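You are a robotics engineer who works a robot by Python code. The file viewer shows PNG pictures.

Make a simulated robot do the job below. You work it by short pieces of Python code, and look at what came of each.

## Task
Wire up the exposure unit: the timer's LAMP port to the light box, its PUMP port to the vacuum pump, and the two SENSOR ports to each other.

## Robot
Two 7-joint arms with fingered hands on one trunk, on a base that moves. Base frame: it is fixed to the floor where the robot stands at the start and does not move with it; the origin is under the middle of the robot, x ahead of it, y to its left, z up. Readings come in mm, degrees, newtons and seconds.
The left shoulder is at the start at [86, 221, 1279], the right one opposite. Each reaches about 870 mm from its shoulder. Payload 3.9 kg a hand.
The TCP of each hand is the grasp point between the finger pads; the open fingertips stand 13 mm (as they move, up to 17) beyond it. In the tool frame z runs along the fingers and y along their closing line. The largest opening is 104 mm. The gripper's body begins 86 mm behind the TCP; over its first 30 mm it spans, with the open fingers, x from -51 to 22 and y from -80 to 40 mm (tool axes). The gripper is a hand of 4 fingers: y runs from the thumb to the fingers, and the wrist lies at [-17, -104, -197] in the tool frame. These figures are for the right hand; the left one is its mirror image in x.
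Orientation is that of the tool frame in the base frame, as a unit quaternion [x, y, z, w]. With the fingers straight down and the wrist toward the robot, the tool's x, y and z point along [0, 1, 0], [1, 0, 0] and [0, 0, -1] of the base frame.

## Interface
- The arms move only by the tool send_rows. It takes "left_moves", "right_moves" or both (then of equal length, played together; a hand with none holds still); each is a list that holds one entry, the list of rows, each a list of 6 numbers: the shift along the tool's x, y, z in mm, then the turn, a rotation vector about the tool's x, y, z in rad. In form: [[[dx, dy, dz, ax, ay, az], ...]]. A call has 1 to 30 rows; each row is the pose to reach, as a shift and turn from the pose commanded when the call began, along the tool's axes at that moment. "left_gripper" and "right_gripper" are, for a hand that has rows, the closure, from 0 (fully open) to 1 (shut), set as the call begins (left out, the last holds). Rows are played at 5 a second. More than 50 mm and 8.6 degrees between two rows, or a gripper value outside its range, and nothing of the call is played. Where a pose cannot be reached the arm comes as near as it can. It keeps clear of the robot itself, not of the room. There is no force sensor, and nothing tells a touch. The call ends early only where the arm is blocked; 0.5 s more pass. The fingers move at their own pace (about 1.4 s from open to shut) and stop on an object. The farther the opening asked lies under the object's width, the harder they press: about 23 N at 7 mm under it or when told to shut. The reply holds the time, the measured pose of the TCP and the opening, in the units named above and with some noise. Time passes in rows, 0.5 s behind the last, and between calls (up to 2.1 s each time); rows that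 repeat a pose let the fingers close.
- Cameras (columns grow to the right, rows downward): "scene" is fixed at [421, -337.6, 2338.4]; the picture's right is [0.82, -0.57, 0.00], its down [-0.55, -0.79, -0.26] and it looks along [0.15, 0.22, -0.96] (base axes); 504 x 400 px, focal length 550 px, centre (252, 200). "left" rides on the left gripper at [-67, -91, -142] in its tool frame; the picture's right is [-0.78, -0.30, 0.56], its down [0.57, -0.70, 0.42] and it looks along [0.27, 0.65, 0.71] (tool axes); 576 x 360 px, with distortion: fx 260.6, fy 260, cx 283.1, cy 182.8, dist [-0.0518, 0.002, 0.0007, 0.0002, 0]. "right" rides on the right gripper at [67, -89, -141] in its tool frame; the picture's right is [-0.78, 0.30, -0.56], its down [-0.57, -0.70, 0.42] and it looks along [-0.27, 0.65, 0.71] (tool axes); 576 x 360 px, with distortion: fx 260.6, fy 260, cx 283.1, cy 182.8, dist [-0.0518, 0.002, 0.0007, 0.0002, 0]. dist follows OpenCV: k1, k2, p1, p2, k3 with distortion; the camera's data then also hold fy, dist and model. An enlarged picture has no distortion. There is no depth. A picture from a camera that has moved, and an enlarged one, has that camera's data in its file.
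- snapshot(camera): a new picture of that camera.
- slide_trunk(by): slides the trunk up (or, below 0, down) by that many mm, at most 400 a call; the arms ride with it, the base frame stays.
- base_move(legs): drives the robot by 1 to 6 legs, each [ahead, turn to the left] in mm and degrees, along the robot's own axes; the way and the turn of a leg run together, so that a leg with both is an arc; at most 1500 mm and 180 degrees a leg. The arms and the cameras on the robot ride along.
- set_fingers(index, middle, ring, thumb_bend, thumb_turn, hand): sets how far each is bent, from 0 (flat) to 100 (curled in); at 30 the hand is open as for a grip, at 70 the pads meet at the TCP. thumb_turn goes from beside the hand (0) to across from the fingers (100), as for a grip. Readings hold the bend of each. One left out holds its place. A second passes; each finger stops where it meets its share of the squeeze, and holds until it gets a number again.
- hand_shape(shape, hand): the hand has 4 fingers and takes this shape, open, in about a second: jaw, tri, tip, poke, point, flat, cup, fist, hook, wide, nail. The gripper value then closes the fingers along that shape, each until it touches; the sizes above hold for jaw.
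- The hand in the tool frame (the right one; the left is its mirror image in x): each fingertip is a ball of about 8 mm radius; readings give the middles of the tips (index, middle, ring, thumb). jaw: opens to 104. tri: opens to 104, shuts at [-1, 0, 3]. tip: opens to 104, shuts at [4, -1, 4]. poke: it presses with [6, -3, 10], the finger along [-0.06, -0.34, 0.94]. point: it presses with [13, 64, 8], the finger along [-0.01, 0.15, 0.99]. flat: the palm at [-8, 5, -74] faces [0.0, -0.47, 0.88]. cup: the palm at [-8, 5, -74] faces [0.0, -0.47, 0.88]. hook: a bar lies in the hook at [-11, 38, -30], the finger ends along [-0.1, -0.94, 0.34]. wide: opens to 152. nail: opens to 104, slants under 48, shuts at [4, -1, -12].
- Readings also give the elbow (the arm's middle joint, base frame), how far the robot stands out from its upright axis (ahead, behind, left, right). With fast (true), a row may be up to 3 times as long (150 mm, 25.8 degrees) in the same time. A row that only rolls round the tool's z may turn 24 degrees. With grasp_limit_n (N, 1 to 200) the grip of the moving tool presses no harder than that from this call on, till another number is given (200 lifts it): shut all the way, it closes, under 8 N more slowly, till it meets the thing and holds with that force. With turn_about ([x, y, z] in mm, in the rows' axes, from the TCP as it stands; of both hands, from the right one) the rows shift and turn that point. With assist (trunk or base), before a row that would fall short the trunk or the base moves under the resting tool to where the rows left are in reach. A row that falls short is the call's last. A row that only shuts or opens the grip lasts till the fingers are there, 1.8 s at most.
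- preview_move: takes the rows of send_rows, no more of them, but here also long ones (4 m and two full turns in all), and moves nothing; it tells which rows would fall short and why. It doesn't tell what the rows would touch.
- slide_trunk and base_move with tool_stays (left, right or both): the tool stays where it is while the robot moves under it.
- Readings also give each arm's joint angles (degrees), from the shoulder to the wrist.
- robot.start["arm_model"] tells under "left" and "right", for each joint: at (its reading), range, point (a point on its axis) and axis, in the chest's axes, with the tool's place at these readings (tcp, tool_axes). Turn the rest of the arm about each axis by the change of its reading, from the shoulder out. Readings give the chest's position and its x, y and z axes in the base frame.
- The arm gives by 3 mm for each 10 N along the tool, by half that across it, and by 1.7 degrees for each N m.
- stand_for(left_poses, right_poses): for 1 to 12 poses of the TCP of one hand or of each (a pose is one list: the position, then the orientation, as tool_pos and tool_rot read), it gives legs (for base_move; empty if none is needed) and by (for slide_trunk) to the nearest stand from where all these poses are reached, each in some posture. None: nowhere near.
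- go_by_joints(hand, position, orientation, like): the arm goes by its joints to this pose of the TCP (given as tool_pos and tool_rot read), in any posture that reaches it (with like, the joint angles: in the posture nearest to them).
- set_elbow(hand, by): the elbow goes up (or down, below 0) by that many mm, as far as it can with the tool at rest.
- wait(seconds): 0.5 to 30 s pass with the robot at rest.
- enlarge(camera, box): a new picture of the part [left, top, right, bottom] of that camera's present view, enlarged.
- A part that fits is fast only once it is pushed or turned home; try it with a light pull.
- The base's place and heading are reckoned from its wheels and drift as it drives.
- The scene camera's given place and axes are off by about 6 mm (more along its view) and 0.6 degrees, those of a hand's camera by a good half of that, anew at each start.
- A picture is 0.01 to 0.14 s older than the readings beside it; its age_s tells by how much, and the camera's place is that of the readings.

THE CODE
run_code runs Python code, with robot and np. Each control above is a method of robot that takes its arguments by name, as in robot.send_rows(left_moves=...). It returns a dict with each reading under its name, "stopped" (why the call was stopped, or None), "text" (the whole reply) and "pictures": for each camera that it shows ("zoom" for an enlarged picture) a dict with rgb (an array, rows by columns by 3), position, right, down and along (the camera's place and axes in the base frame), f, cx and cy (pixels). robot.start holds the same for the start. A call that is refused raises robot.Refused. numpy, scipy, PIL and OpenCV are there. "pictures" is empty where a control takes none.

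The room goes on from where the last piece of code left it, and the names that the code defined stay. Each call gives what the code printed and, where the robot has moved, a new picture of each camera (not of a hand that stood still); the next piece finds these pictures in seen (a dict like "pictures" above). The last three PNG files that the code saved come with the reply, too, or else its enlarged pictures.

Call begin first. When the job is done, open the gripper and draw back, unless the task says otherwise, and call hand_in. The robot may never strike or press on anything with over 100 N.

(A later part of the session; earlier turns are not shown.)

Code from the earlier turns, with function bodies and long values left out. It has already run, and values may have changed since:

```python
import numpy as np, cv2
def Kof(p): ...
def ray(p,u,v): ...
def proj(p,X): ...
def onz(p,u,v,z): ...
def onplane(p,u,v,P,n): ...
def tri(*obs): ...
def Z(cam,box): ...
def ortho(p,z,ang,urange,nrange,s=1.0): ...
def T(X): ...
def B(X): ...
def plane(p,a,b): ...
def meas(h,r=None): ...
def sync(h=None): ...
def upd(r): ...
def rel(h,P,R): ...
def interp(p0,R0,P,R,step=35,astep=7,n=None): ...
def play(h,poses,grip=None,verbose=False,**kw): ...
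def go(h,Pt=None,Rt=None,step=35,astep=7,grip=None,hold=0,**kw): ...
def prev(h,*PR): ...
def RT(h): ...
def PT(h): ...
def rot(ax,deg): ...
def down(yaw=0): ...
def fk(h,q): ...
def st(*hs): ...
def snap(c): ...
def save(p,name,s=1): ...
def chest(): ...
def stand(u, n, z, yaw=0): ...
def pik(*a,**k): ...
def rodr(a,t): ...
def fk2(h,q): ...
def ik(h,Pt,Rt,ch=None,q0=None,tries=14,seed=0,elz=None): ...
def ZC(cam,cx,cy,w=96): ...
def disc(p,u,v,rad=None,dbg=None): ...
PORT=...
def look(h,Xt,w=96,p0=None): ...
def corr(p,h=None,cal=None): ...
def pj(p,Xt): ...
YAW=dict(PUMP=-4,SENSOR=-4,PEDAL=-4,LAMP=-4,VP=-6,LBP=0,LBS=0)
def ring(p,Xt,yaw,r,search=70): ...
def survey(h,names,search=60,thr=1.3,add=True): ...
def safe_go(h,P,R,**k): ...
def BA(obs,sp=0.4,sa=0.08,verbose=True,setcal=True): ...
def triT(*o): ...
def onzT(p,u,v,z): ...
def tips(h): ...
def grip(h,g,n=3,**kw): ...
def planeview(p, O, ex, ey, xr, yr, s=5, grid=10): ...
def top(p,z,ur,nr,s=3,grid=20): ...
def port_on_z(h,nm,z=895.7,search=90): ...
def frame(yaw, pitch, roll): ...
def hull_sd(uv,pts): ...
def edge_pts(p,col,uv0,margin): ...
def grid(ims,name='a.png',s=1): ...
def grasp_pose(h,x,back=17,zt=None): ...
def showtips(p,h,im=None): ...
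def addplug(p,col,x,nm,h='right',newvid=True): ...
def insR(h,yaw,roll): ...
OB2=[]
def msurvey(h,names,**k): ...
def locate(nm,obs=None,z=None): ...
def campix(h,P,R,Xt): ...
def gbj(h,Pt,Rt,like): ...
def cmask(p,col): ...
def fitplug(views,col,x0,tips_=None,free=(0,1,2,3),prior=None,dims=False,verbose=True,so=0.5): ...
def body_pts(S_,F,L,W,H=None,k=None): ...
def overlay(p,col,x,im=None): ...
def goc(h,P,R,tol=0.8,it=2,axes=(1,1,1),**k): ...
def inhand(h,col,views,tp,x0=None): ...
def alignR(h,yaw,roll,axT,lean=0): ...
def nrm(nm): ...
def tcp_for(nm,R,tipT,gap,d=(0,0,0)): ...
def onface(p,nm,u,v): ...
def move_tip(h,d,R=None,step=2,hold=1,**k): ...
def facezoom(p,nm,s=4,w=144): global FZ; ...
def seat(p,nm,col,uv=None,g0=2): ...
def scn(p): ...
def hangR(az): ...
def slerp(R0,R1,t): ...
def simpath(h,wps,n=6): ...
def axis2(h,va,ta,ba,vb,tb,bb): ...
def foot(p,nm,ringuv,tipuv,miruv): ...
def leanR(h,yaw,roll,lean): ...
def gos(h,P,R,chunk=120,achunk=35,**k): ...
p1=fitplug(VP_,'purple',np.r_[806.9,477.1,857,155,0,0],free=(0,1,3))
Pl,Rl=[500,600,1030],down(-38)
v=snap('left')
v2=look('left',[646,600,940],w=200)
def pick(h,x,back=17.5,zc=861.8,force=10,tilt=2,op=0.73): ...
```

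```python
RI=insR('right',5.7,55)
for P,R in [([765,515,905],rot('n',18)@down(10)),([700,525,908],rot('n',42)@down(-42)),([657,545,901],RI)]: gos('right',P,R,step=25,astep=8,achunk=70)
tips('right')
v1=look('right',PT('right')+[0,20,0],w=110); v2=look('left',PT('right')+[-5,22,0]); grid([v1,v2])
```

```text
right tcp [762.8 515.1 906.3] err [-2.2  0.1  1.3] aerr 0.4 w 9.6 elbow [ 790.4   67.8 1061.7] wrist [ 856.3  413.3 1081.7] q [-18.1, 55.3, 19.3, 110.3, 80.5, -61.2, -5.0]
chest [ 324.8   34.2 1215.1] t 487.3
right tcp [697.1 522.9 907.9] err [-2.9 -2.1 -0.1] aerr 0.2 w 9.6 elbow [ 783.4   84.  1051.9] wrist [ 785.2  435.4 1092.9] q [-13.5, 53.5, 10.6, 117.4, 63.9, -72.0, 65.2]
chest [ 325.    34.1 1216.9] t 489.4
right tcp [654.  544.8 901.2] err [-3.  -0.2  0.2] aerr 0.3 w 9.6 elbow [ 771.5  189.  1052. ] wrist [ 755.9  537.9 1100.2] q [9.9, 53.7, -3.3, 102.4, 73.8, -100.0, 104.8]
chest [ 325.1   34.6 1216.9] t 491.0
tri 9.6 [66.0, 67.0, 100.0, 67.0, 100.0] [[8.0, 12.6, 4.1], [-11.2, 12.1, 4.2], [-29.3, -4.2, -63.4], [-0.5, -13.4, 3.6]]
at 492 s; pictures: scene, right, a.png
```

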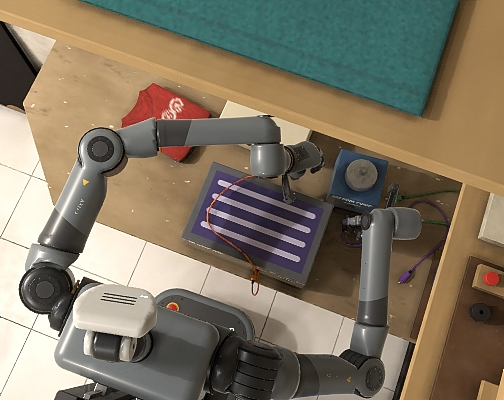

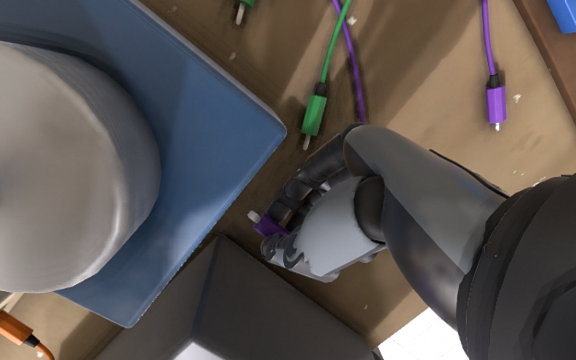

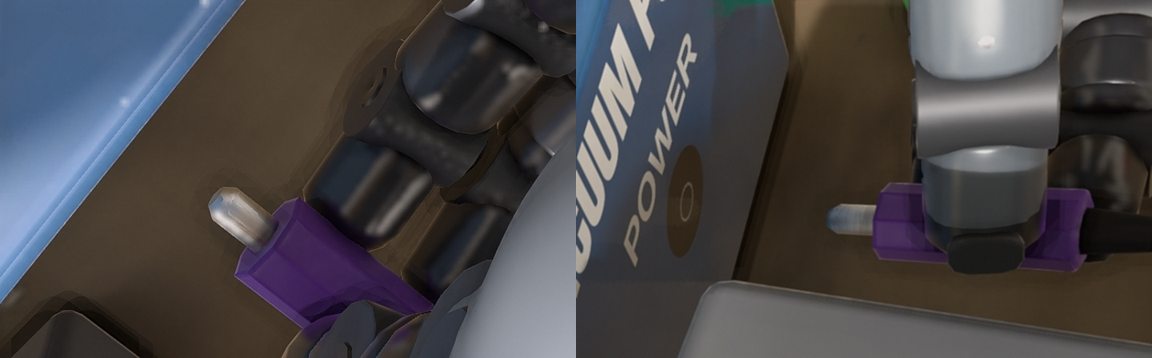

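```python
tipT,axT=axis2('right',v1,(218,197),(263,234),v2,(827-576,219),(1130-576,232))
x,tT,aT=inhand('right','purple',[v1,v2],[(218,197),(251,219)])
axT=(axT+aT)/2
RI=alignR('right',5.7,55,axT,lean=1.5)
goc('right',tcp_for('VP',RI,tipT,3.5),RI,step=5,hold=1); st('right'); tips('right')
i2=look('left',PORT['VP']-[0,8,0]); save(facezoom(i2,'VP',w=150),'a.png',0.9)
```

```text
tip [646.7 569.8 897. ] [1.3 1.3] axis [-0.04, 0.993, -0.108] cond 0.77 | tool tip [25.6  0.6  6.2] axis [0.993, 0.119, 0.013]
purple S [647.2 560.7 897.2] ypr [ 2.8 -4.5  0. ] dims  tip [646.8 569.8 896.5] [247, 256] off [ 1.   0.5 -1.2  0.2]
 in tool: tip [25.6  1.1  6.5] shoulder [16.5  0.3  6.5] axis [0.996, 0.089, 0.003]
right tcp [655.  566.4 899.9] err [-3.3 -0.4 -0.1] aerr 0.3 w 9.4 elbow [ 769.7  191.9 1049.2] wrist [ 760.   542.5 1094.7] q [10.8, 52.5, -3.5, 100.3, 71.9, -95.0, 99.4]
chest [ 325.1   34.2 1216.9] t 495.2
tri 9.4 [66.0, 67.0, 100.0, 67.0, 100.0] [[8.0, 12.6, 4.1], [-10.9, 11.6, 4.1], [-29.3, -4.2, -63.4], [-0.2, -12.3, 3.5]]
ring [228.6 182.9   3.3   3.5] origin 146 123
at 495 s; pictures: scene, right, a.png
```

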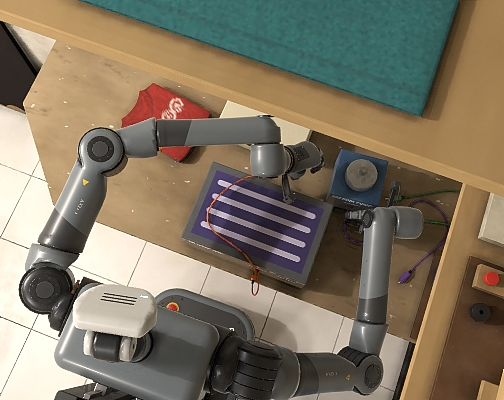

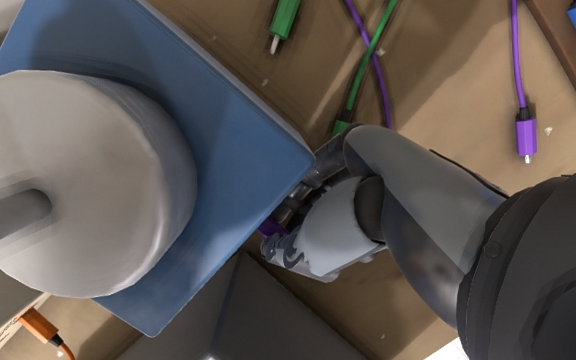

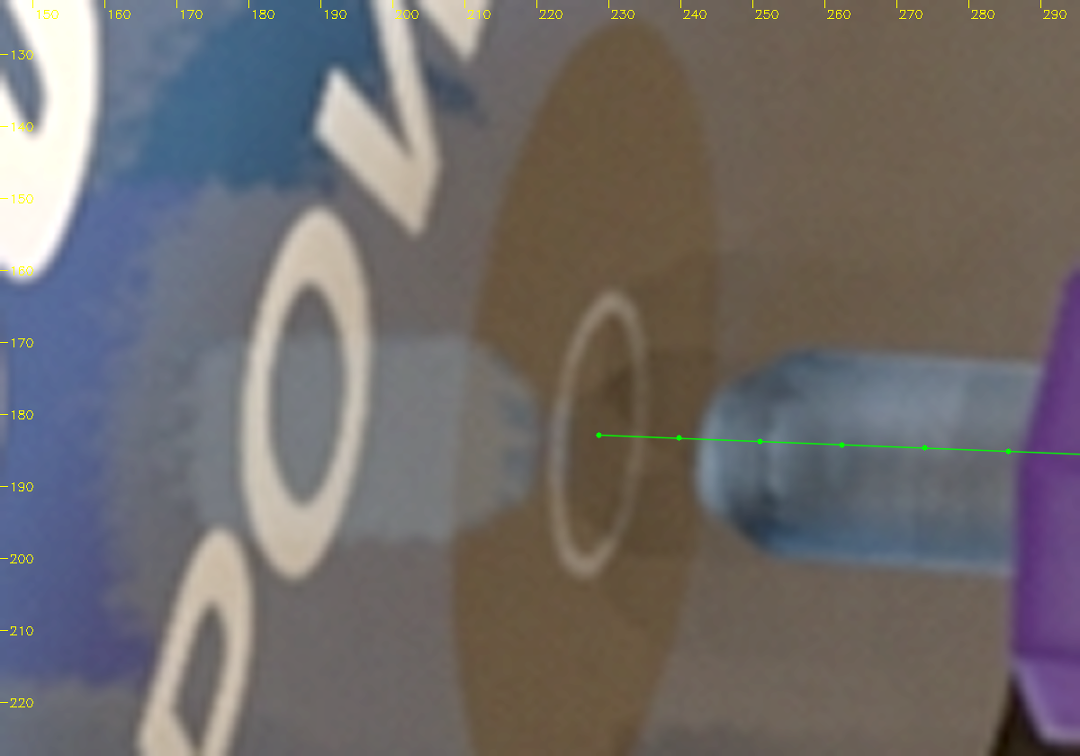

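```python
d=foot(i2,'VP',(228.6,182.9),(242.5,185),(220,183.5))
a=nrm('VP')
move_tip('right',-0.7*d+1.0*a); st('right')
i1=look('left',PORT['VP']-[0,8,0]); f1=facezoom(i1,'VP',w=150)
move_tip('right',5.5*a,step=1.2); st('right'); tips('right')
i2=look('left',PORT['VP']-[0,8,0]); f2=facezoom(i2,'VP',w=150)
grid([f1,f2],s=0.55); save(i2,'b.png',1.5)
```

```text
foot-port [ 0.7  0.1 -1.6]
right tcp [655.1 566.8 900.1] err [-2.6 -0.9 -1. ] aerr 0.3 w 9.4 elbow [ 769.7  191.9 1049.2] wrist [ 760.   542.7 1096.8] q [10.9, 52.6, -3.4, 100.4, 71.9, -95.1, 99.6]
chest [ 325.    34.3 1216.9] t 496.1
ring [229.  182.8   2.9   3.6] origin 147 123
right tcp [654.  572.1 901. ] err [-3.2 -1.1 -0.1] aerr 0.1 w 4.3 elbow [ 770.3  198.9 1048.8] wrist [ 760.   548.1 1095.8] q [12.1, 52.3, -4.1, 99.1, 71.7, -95.1, 99.3]
chest [ 325.2   34.2 1216.9] t 497.8
tri 4.3 [69.0, 70.0, 99.0, 72.0, 100.0] [[7.2, 9.9, 2.7], [-10.8, 6.9, 2.3], [-30.8, -5.4, -59.0], [0.3, -4.8, 0.4]]
ring [228.1 184.2   1.1   3.8] origin 146 124
at 498 s; pictures: scene, right, a.png, b.png
```

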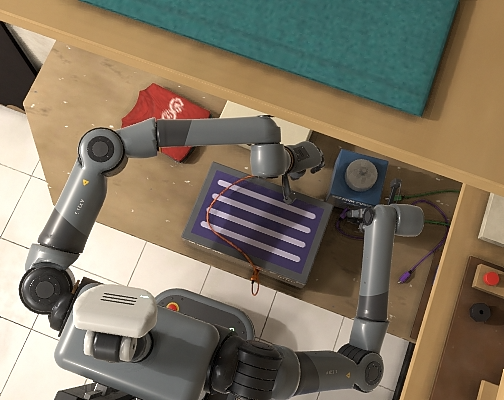

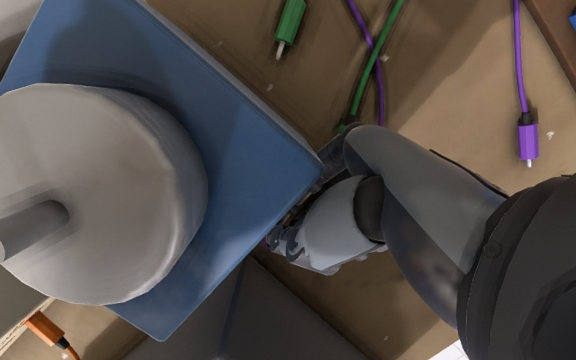

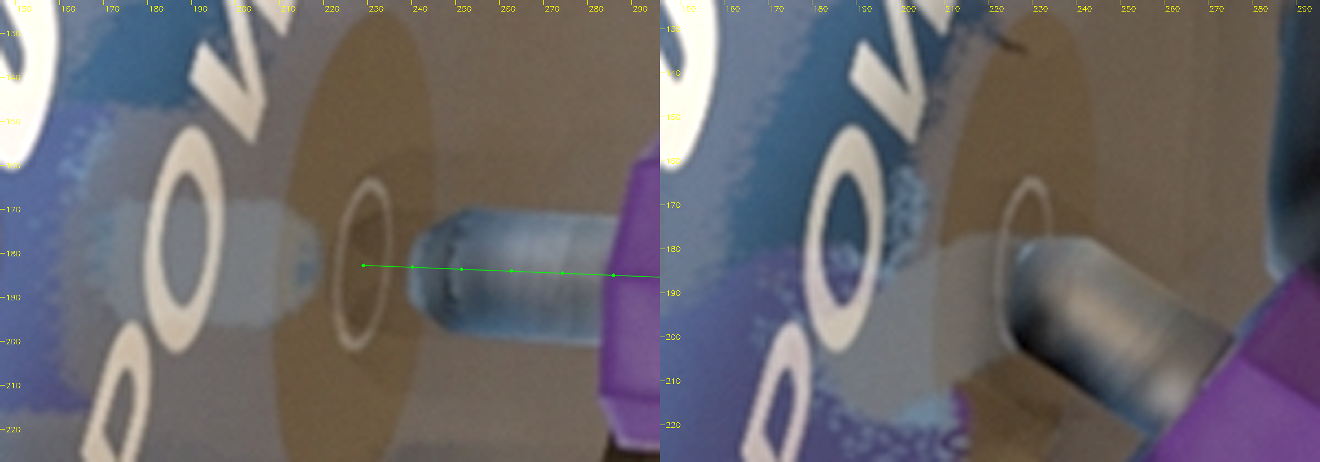

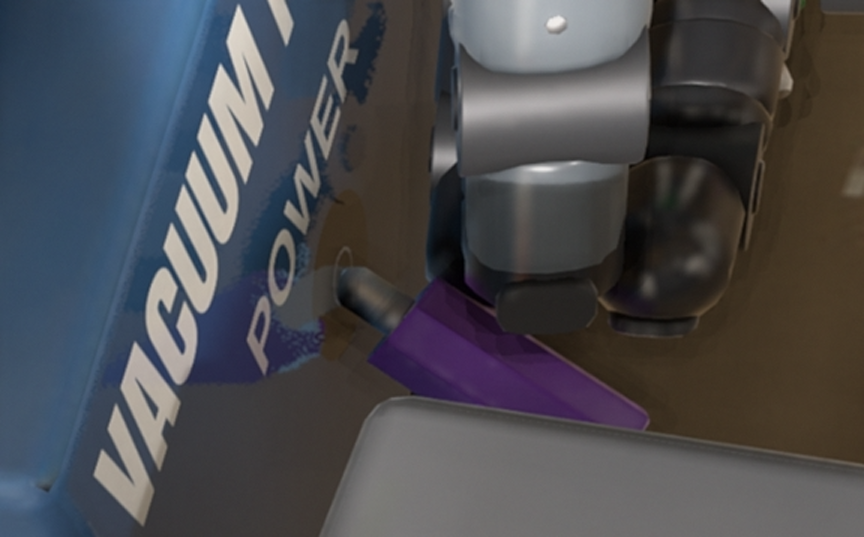

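```python
upd(robot.wait(seconds=1)); tips('right')
i1=look('left',[635,560,870],w=160)
go('right',PT('right')+[15,-20,30],step=10,grip=0.73); gos('right',[690,520,960],rot('n',20)@down(-20))
i2=look('right',[635,560,860],w=200); grid([i1,i2])
```

```text
tri 0.5 [70.0, 71.0, 100.0, 73.0, 100.0] [[7.2, 7.8, 2.8], [-10.6, 4.0, 2.0], [-30.1, -4.7, -64.0], [2.0, -2.6, 1.2]]
right tcp [687.8 520.1 961.3] err [-2.2  0.1  1.3] aerr 0.1 w 27.5 elbow [ 799.8   77.4 1080.9] wrist [ 735.6  414.4 1152.2] q [-17.0, 59.5, 12.0, 129.5, 53.2, -69.8, 52.3]
chest [ 325.    34.1 1216.9] t 503.4
at 503 s; pictures: scene, right, a.png
```

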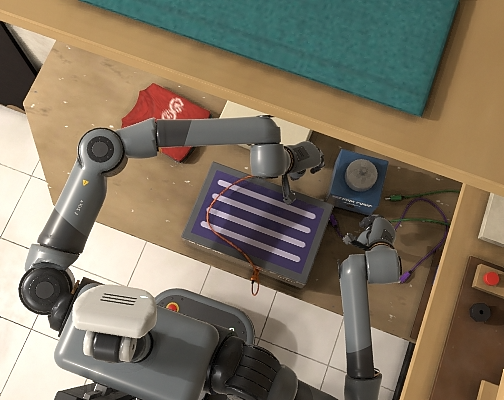

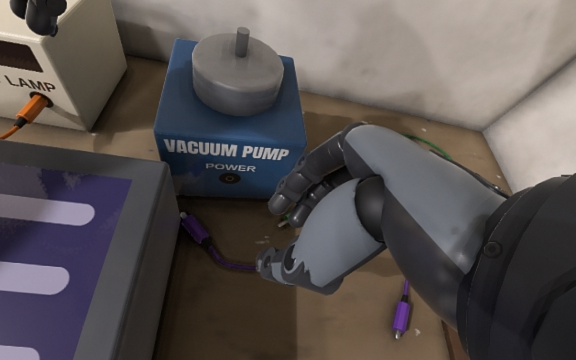

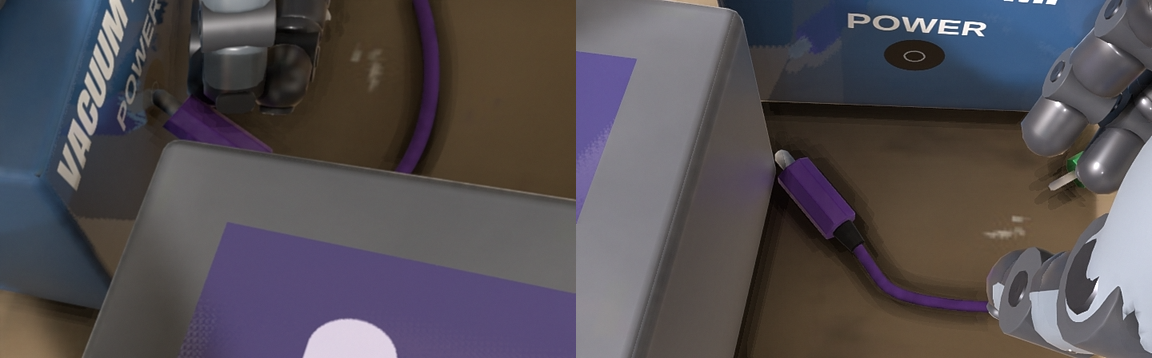

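```python
gos('right',[790,500,1000],down(-10))
v=snap('right'); v['cam']='right'; vl=snap('left'); vl['cam']='left'
sc1=scn(ZC('scene',400,235,150))
save(np.hstack([top(v,853,(580,900),(400,720),2),top(vl,853,(580,1000),(400,720),2)]),'a.png')
```

```text
right tcp [ 788.1  500.3 1002.3] err [-1.9  0.3  2.3] aerr 0.1 w 27.5 elbow [ 812.3   53.3 1116.5] wrist [ 786.7  393.5 1198.4] q [-25.7, 65.3, 25.9, 127.5, 54.8, -69.8, 30.5]
chest [ 325.    34.4 1217.1] t 504.7
at 505 s; pictures: scene, right, a.png
```

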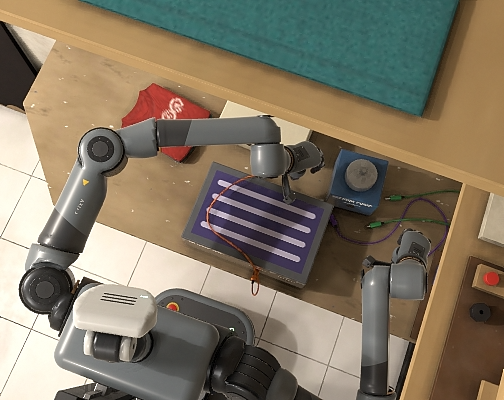

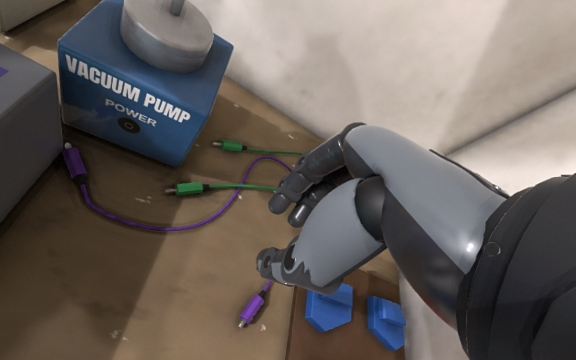

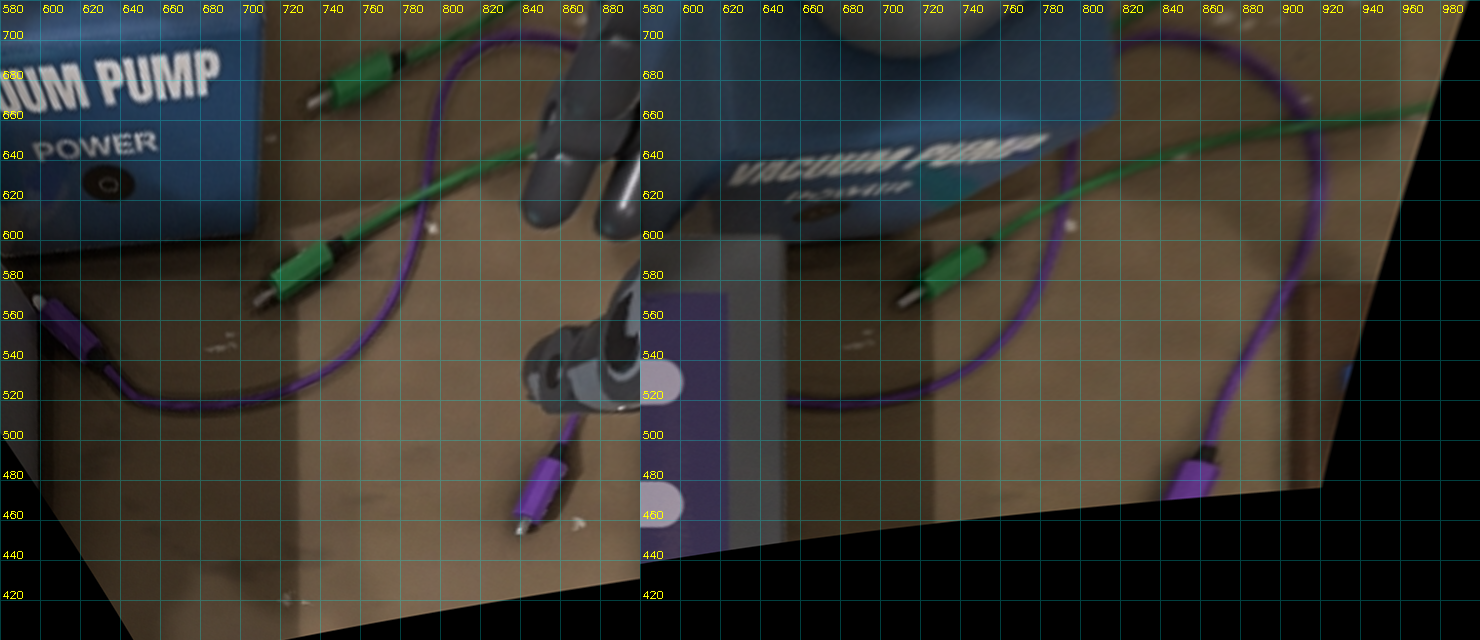

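```python
print(PORT, YAW)
st('left'); st('right')
```

```text
{'PUMP': array([268.3, 667. , 898.6]), 'SENSOR': array([325. , 665. , 898.6]), 'PEDAL': array([381.1, 663.1, 898.6]), 'LAMP': array([438.7, 661. , 899. ]), 'VP': array([646.6, 594.5, 898.8]), 'LBP': array([473.5, 342.4, 900.4]), 'LBS': array([551., 342., 901.]), 'LAMP0': array([437.7, 629.5, 898.8]), 'PEDAL0': array([380.9, 631.1, 898.8]), 'PUMP0': array([268. , 634.1, 898.8]), 'SENSOR0': array([324.9, 632.6, 898.8]), 'G2': array([735.1, 579. , 856.9]), 'G1': array([716. , 613.1, 857. ]), 'VP0': array([587. , 588.3, 901.1]), 'OA': array([186.5, 429.6, 858.8])} {'PUMP': -2, 'SENSOR': -2, 'PEDAL': -2, 'LAMP': -2, 'VP': 5.7, 'LBP': 0.3, 'LBS': 0.3}
left tcp [ 500.9  599.3 1029.7] err [ 0.9 -0.7 -0.3] aerr 0.3 w 26.1 elbow [ 105.5  407.1 1273.9] wrist [ 421.8  527.2 1225. ] q [96.6, 24.0, -82.7, 71.7, -99.2, 51.8, -145.5]
chest [ 325.    34.4 1217.1] t 504.7
right tcp [ 788.1  500.3 1002.3] err [-1.9  0.3  2.3] aerr 0.1 w 27.5 elbow [ 812.3   53.3 1116.5] wrist [ 786.7  393.5 1198.4] q [-25.7, 65.3, 25.9, 127.5, 54.8, -69.8, 30.5]
chest [ 325.    34.4 1217.1] t 504.7
at 505 s; pictures: none, as the robot has not moved
```

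```python
ps=snap('scene'); pl=snap('left'); pr=snap('right')
save(ps,'s.png',2); save(pl,'l.png',2); save(pr,'r.png',2)
```

```text
at 505 s; pictures: s.png, l.png, r.png
```

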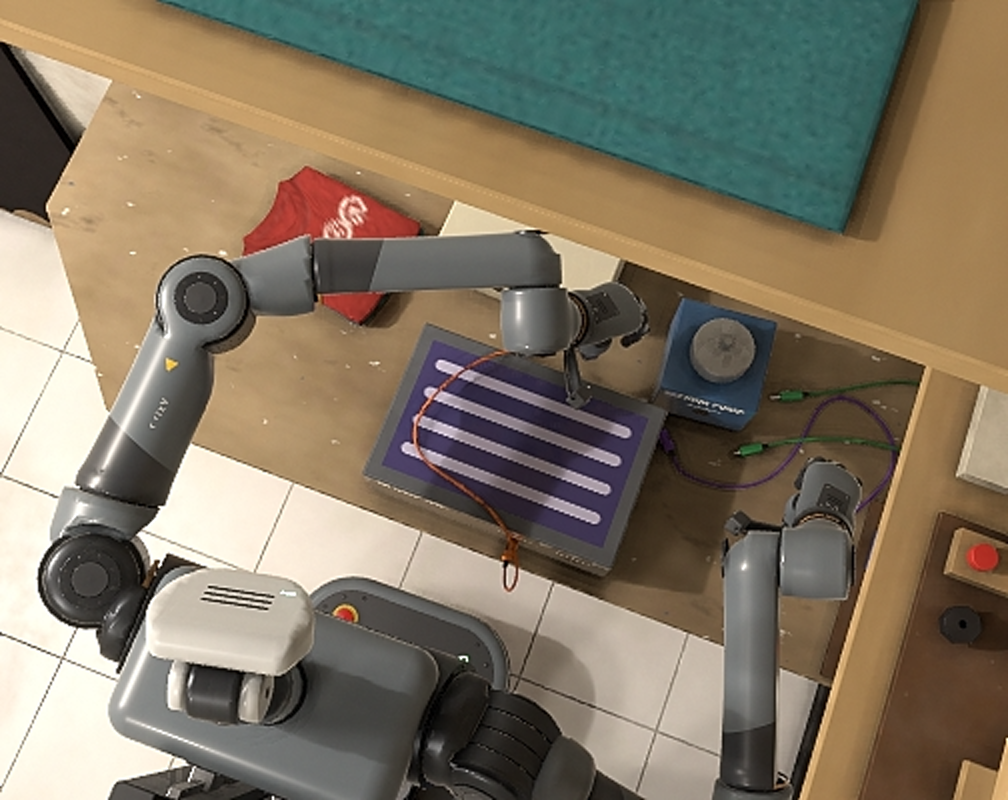

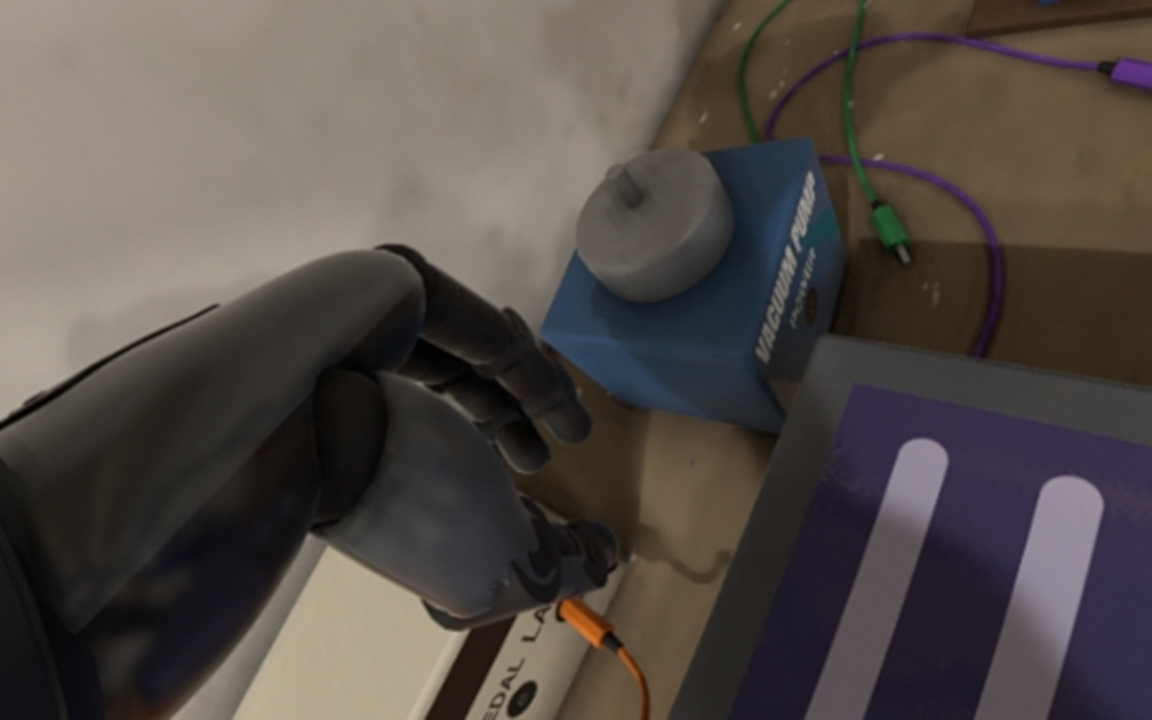

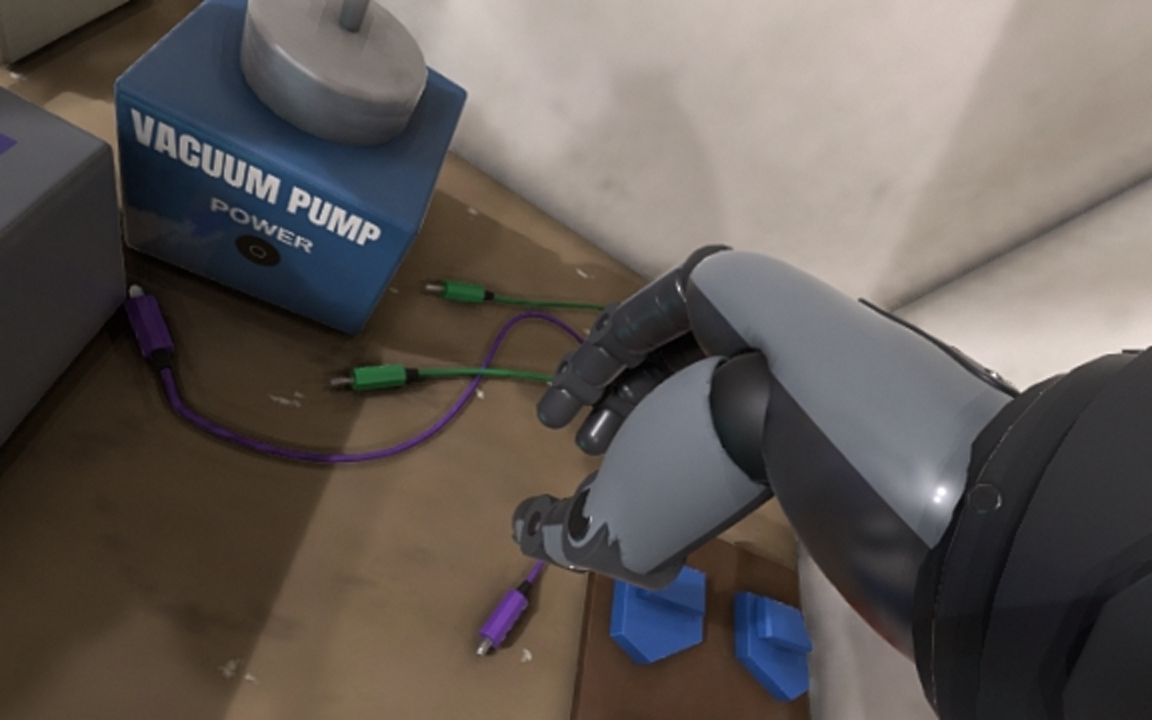

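```python
save(top(pr,852.6,(580,900),(400,720),s=3),'a.png')
x2=fitplug([pr,pl],'purple',[842,459,857,155,0,0],free=(0,1,3))
z=look('right',[620,550,857],w=130,p0=pr); save(z,'b.png',2)
```

```text
purple S [841.9 466.4 857. ] ypr [156.1   0.    0. ] dims  tip [838.2 458.  857. ] [34, 21] off [-0.1 -0.   0.  -0.1]
at 505 s; pictures: a.png, b.png
```

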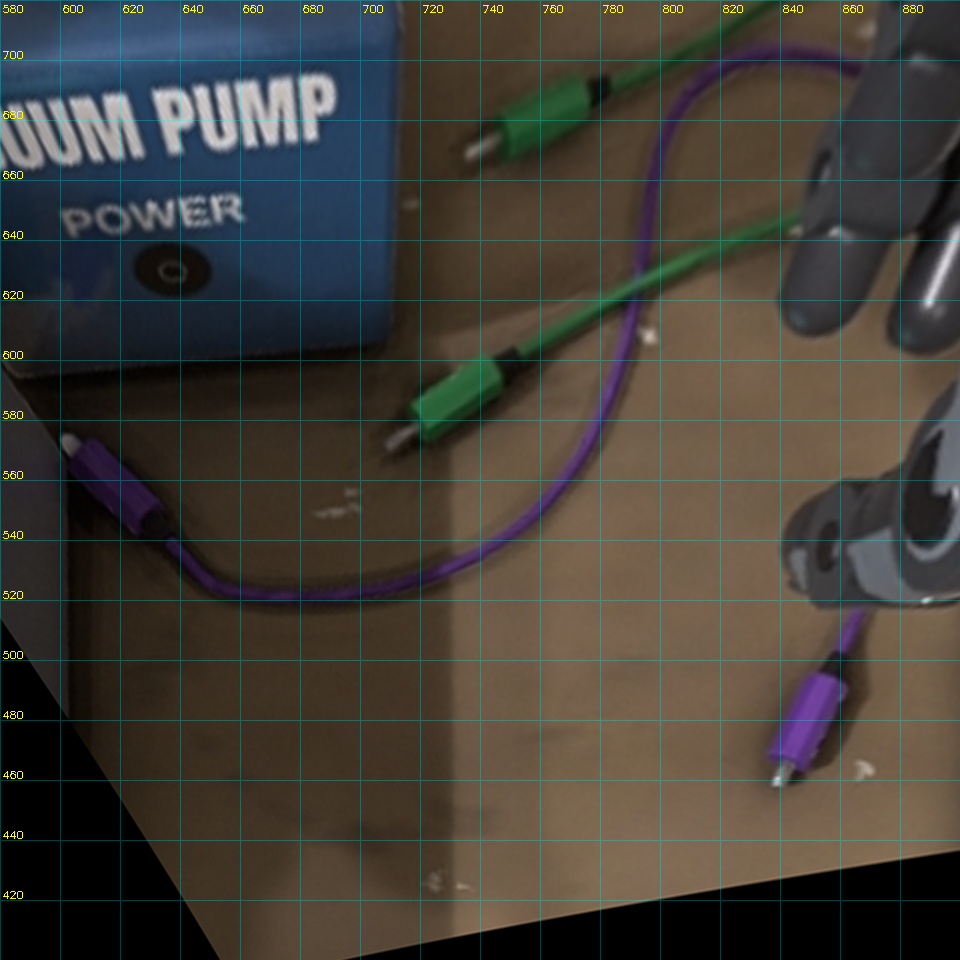

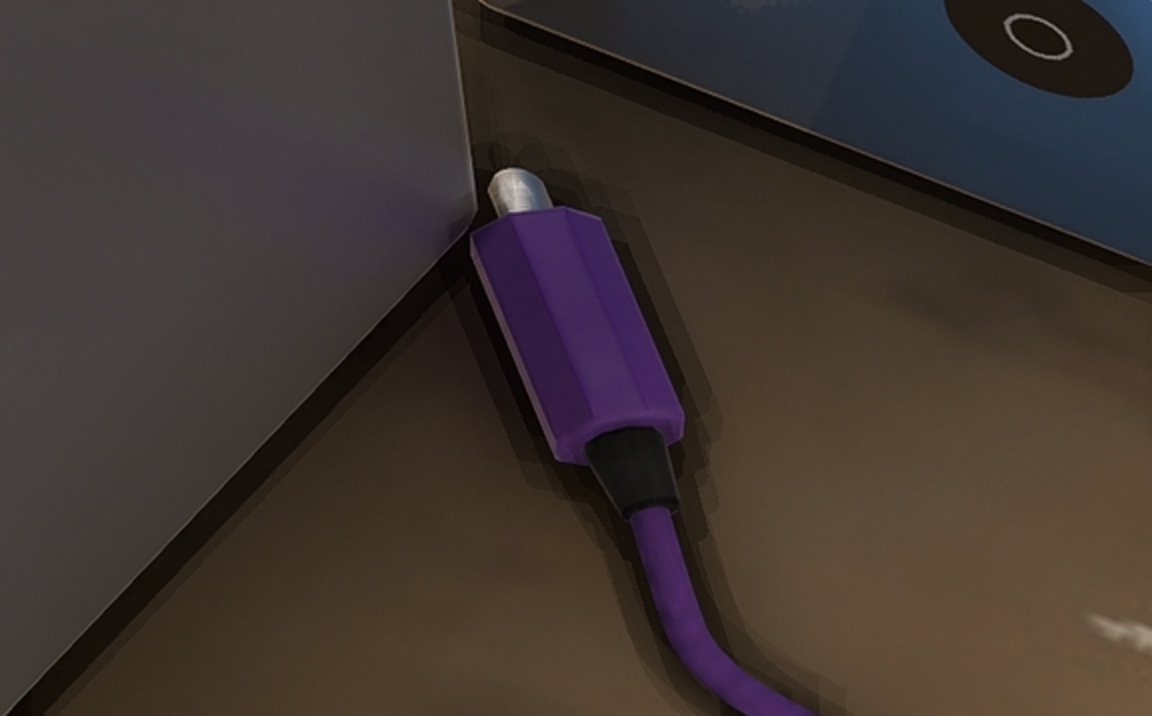

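```python
h='right'; R=down(3)
gos(h,[682,513,930],R,grip=0.93,grasp_limit_n=5); tips(h)
goc(h,[682,513,875],R,step=15,hold=1,axes=(1,1,0)); st(h); tips(h)
a=look(h,[680,521,853],w=130); b=look('left',[680,521,853],w=100)
grid([a]+([b] if b else []),'a.png')
```

```text
right tcp [678.8 511.  929.2] err [-3.2 -2.  -0.8] aerr 0.3 w 6.9 elbow [ 809.6   76.3 1099.6] wrist [ 699.7  408.9 1126.4] q [-18.8, 65.5, 2.8, 131.7, 42.7, -61.6, 33.9]
chest [ 324.8   34.4 1217.2] t 506.4
tri 6.9 [67.0, 68.0, 95.0, 68.0, 100.0] [[7.8, 12.3, 4.4], [-10.8, 10.7, 4.3], [-30.1, -7.1, -53.4], [-0.1, -12.6, 2.9]]
right tcp [682.  511.9 875.7] err [-1.7 -1.   0.7] aerr 0.3 w 7.5 elbow [ 800.7   72.5 1082.8] wrist [ 703.1  408.5 1072.5] q [-18.6, 61.7, -4.3, 126.6, 35.9, -55.8, 33.0]
chest [ 325.    34.1 1217.2] t 508.6
tri 7.5 [67.0, 67.0, 95.0, 68.0, 100.0] [[7.8, 12.3, 4.4], [-11.1, 12.0, 3.7], [-30.1, -7.1, -53.4], [-0.1, -12.6, 2.9]]
at 509 s; pictures: scene, right, a.png
```

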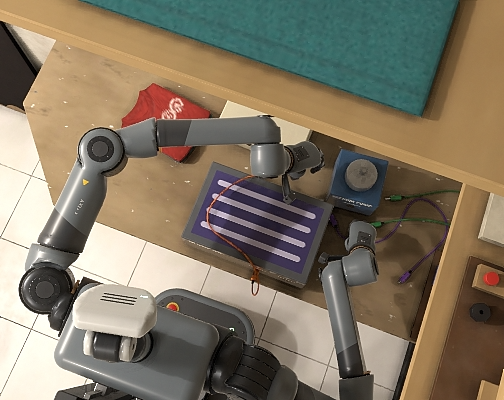

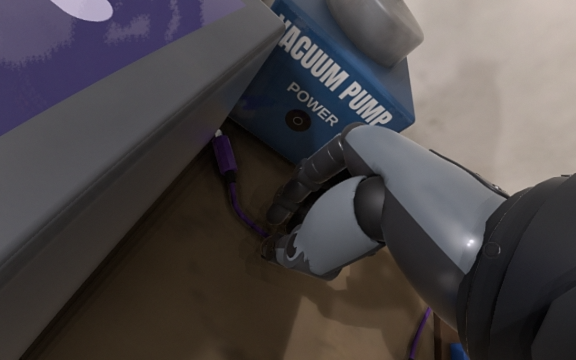

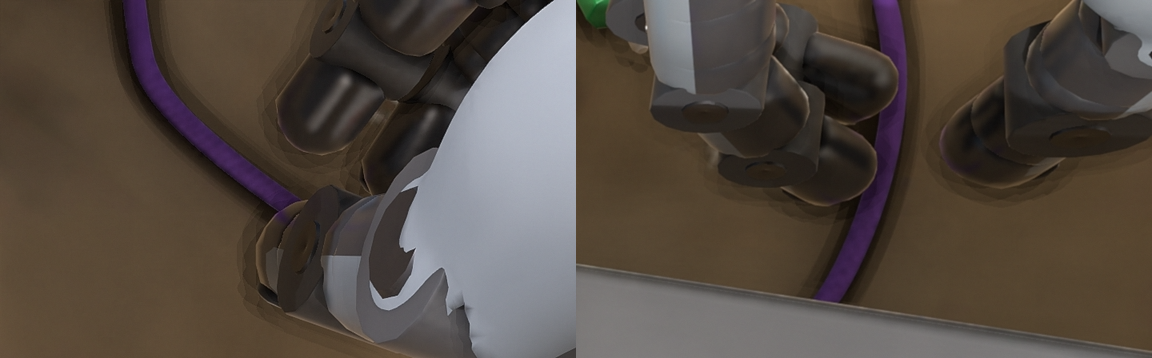

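```python
for uv in [(826-576,300),(870-576,200),(890-576,100),(885-576,5)]: print(onzT(b,*uv,852.5))
for uv in [(138,20),(160,90),(220,150),(280,195)]: print(onzT(a,*uv,852.5))
P_,R_=meas(h); print([T(P_+R_@np.array(t)) for t in [[7.8,12.3,4.4],[-11.1,12,3.7]]])
```

```text
[652.8 520.  852.5]
[676.8 518.1 852.5]
[700.9 519.9 852.5]
[724.6 525.8 852.5]
[640.9 529.4 852.5]
[650.9 520.3 852.5]
[665.8 517.6 852.5]
[679.8 517.4 852.5]
[array([673.6, 523.8, 871.3]), array([692.5, 524.4, 872. ])]
at 509 s; pictures: none, as the robot has not moved
```

```python
go(h,PT(h)+[0,-5.7,0],R,hold=1); st(h)
go(h,PT(h)*[1,1,0]+[0,0,864.5],R,step=2.5,hold=1); st(h)
b=look('left',[680,521,853],w=100)
go(h,PT(h)+[20,-14,0],R,step=4,hold=1); st(h)
a=look(h,[670,521,853],w=200); c=look('left',[690,515,853],w=120)
grid([b,c,a],'a.png')
```

```text
right tcp [682.4 506.8 875.5] err [-1.3 -0.4  0.5] aerr 0.3 w 7.5 elbow [ 802.3   65.5 1081.9] wrist [ 703.3  402.7 1072.3] q [-20.0, 61.6, -3.6, 127.4, 35.6, -55.6, 33.1]
chest [ 325.    33.8 1217.2] t 509.2
right tcp [680.7 505.3 865.4] err [-3.  -2.   0.9] aerr 0.3 w 7.4 elbow [ 796.3   63.2 1075.1] wrist [ 703.   403.2 1061.2] q [-19.7, 60.7, -5.1, 126.2, 34.2, -54.6, 32.9]
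chest [ 324.9   34.2 1217.2] t 510.4
right tcp [700.1 492.6 864.4] err [-3.6 -0.7 -0.1] aerr 0.3 w 6.9 elbow [ 800.3   46.3 1090. ] wrist [ 722.3  389.3 1061.3] q [-24.7, 61.7, -0.8, 126.7, 36.9, -52.1, 30.4]
chest [ 324.7   34.  1217.2] t 512.6
at 513 s; pictures: scene, right, a.png
```

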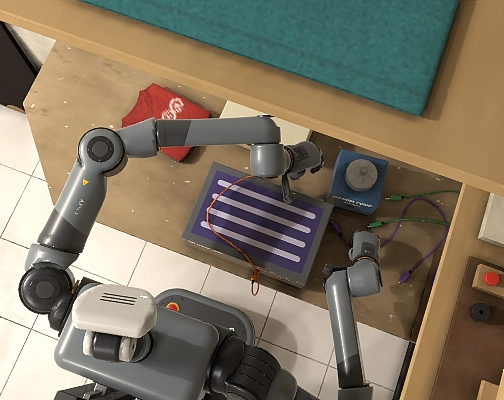

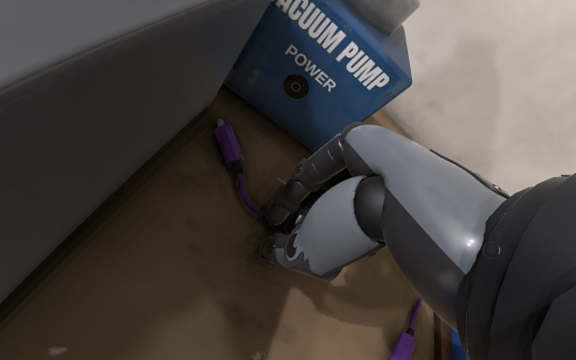

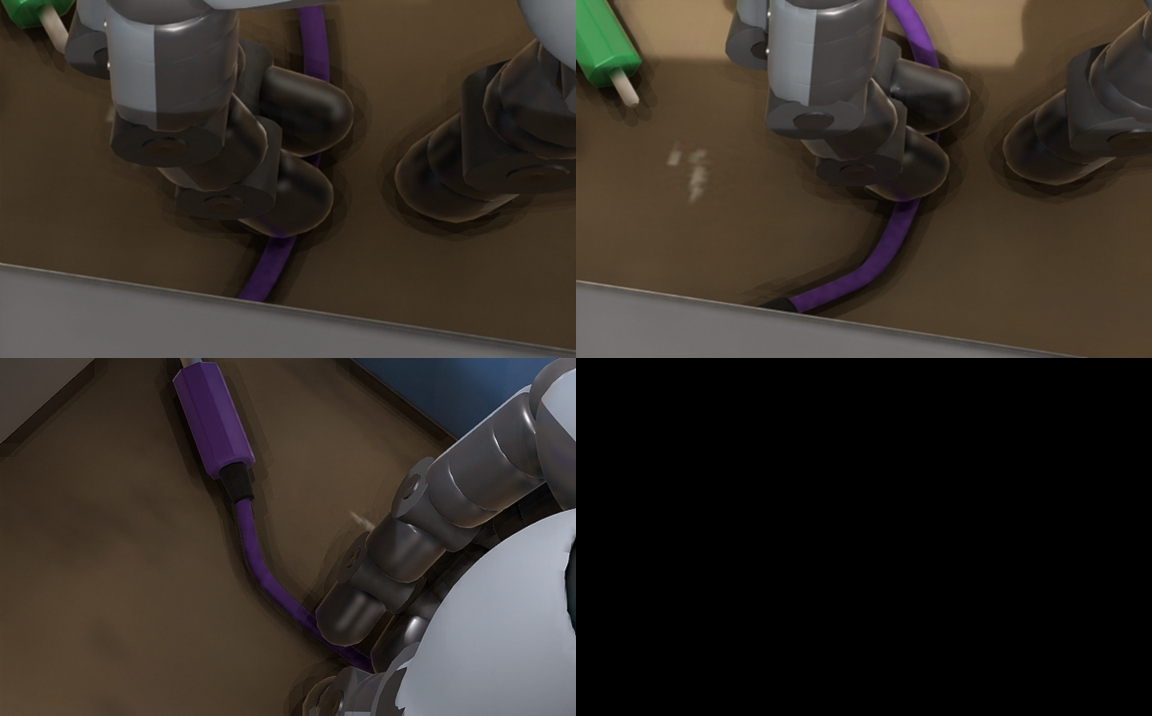

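```python
go(h,PT(h)+[52,-36,-0.5],R,step=5,hold=1); st(h)
go(h,PT(h)+[0,0,25],R,step=6); gos(h,[770,470,1000],down(-5))
pr=snap('right'); save(top(pr,852.6,(580,920),(400,720),s=3),'a.png')
```

```text
right tcp [752.2 456.8 865. ] err [-3.5 -0.5  1. ] aerr 0.3 w 6.4 elbow [ 800.1    8.6 1115.2] wrist [ 774.2  353.  1061.9] q [-37.2, 62.7, 10.6, 126.6, 45.4, -46.1, 21.8]
chest [ 324.8   33.9 1217.2] t 515.6
right tcp [767.  470.3 999.7] err [-3.   0.3 -0.3] aerr 0.3 w 6.9 elbow [ 817.6   19.5 1148.3] wrist [ 775.4  363.6 1195.8] q [-38.6, 68.1, 33.0, 133.7, 59.4, -62.9, 29.1]
chest [ 324.9   33.8 1216. ] t 518.5
at 519 s; pictures: scene, right, a.png
```

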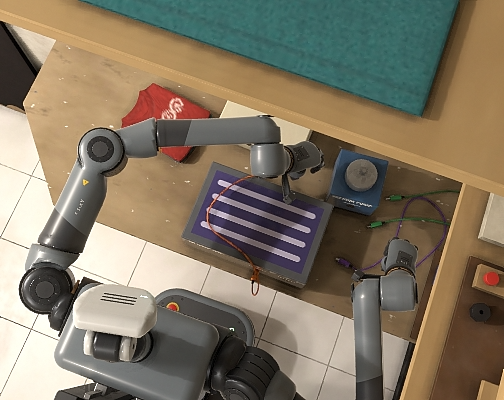

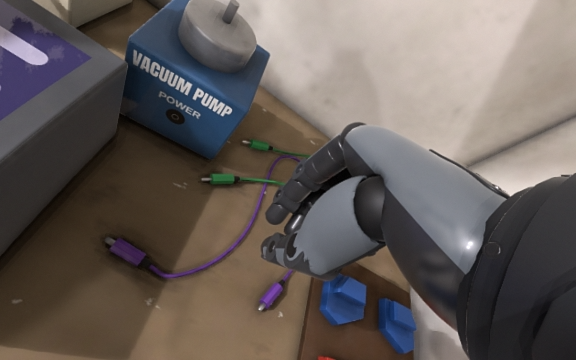

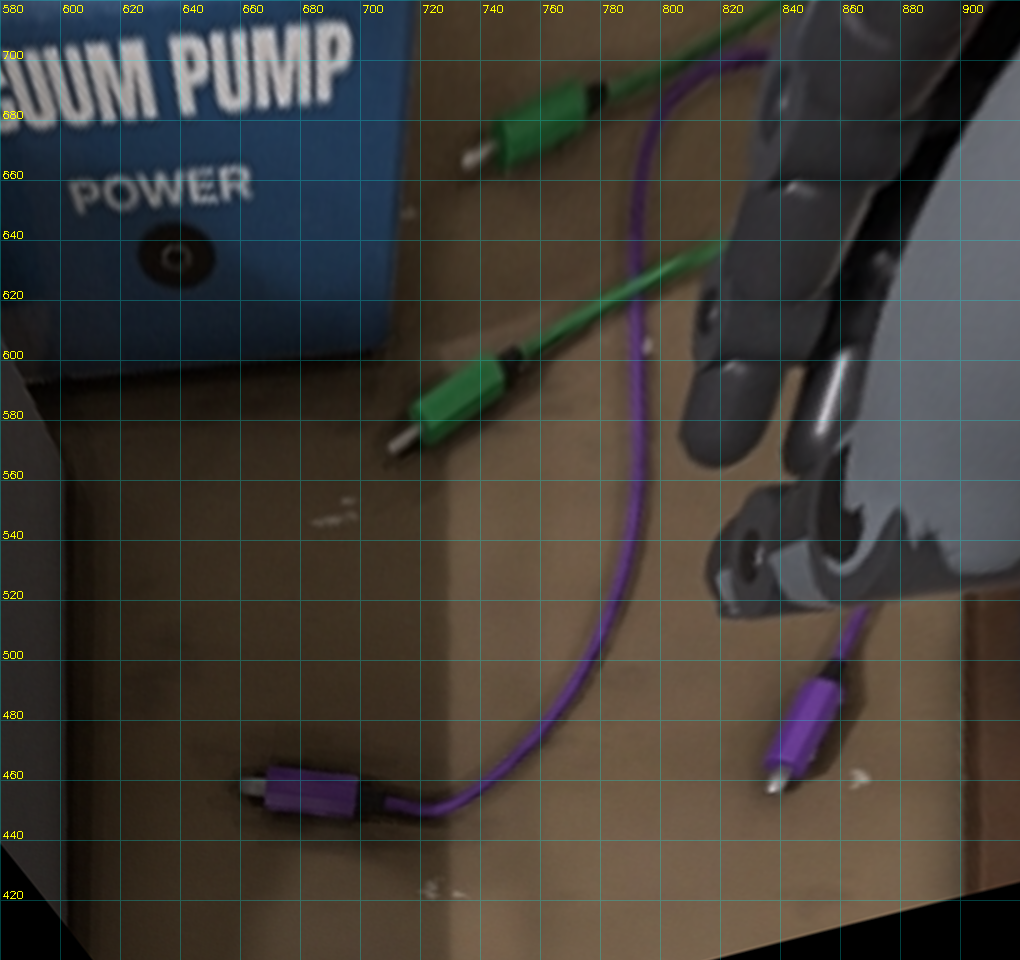

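```python
gos(h,[690,455,930],down(-5),grip=0.73)
a=look(h,[682,455,857],w=100); b=look('left',[682,455,857],w=100)
vs=[v for v in (a,b) if v]
x1=fitplug(vs,'purple',[670,455,857,85,0,0],free=(0,1,3))
grid([overlay(v,'purple',x1) for v in vs],'a.png')
r_=robot.enlarge(camera='right',box=[200,180,296,240]); print(r_.keys()); print(a['along'],snap('right')['along'],a['cx'],a['cy'],a['f'])
```

```text
right tcp [686.6 452.1 930.4] err [-3.4 -2.9  0.4] aerr 0.2 w 26.6 elbow [ 808.1   15.6 1130.9] wrist [ 692.4  346.5 1128. ] q [-37.6, 66.7, 12.0, 141.3, 35.2, -59.0, 45.6]
chest [ 323.7   34.5 1217.7] t 519.9
purple S [667.5 452.3 857. ] ypr [83.7  0.   0. ] dims  tip [658.4 453.3 857. ] [229] off 
dict_keys(['stopped', 'text', '5.92 times; it has an f, cx and cy of its own', 'pictures'])
[ 0.7  0.1 -0.7] [ 0.7  0.1 -0.7] 558.9 -201.5 1447.1
at 520 s; pictures: scene, right, a.png
```

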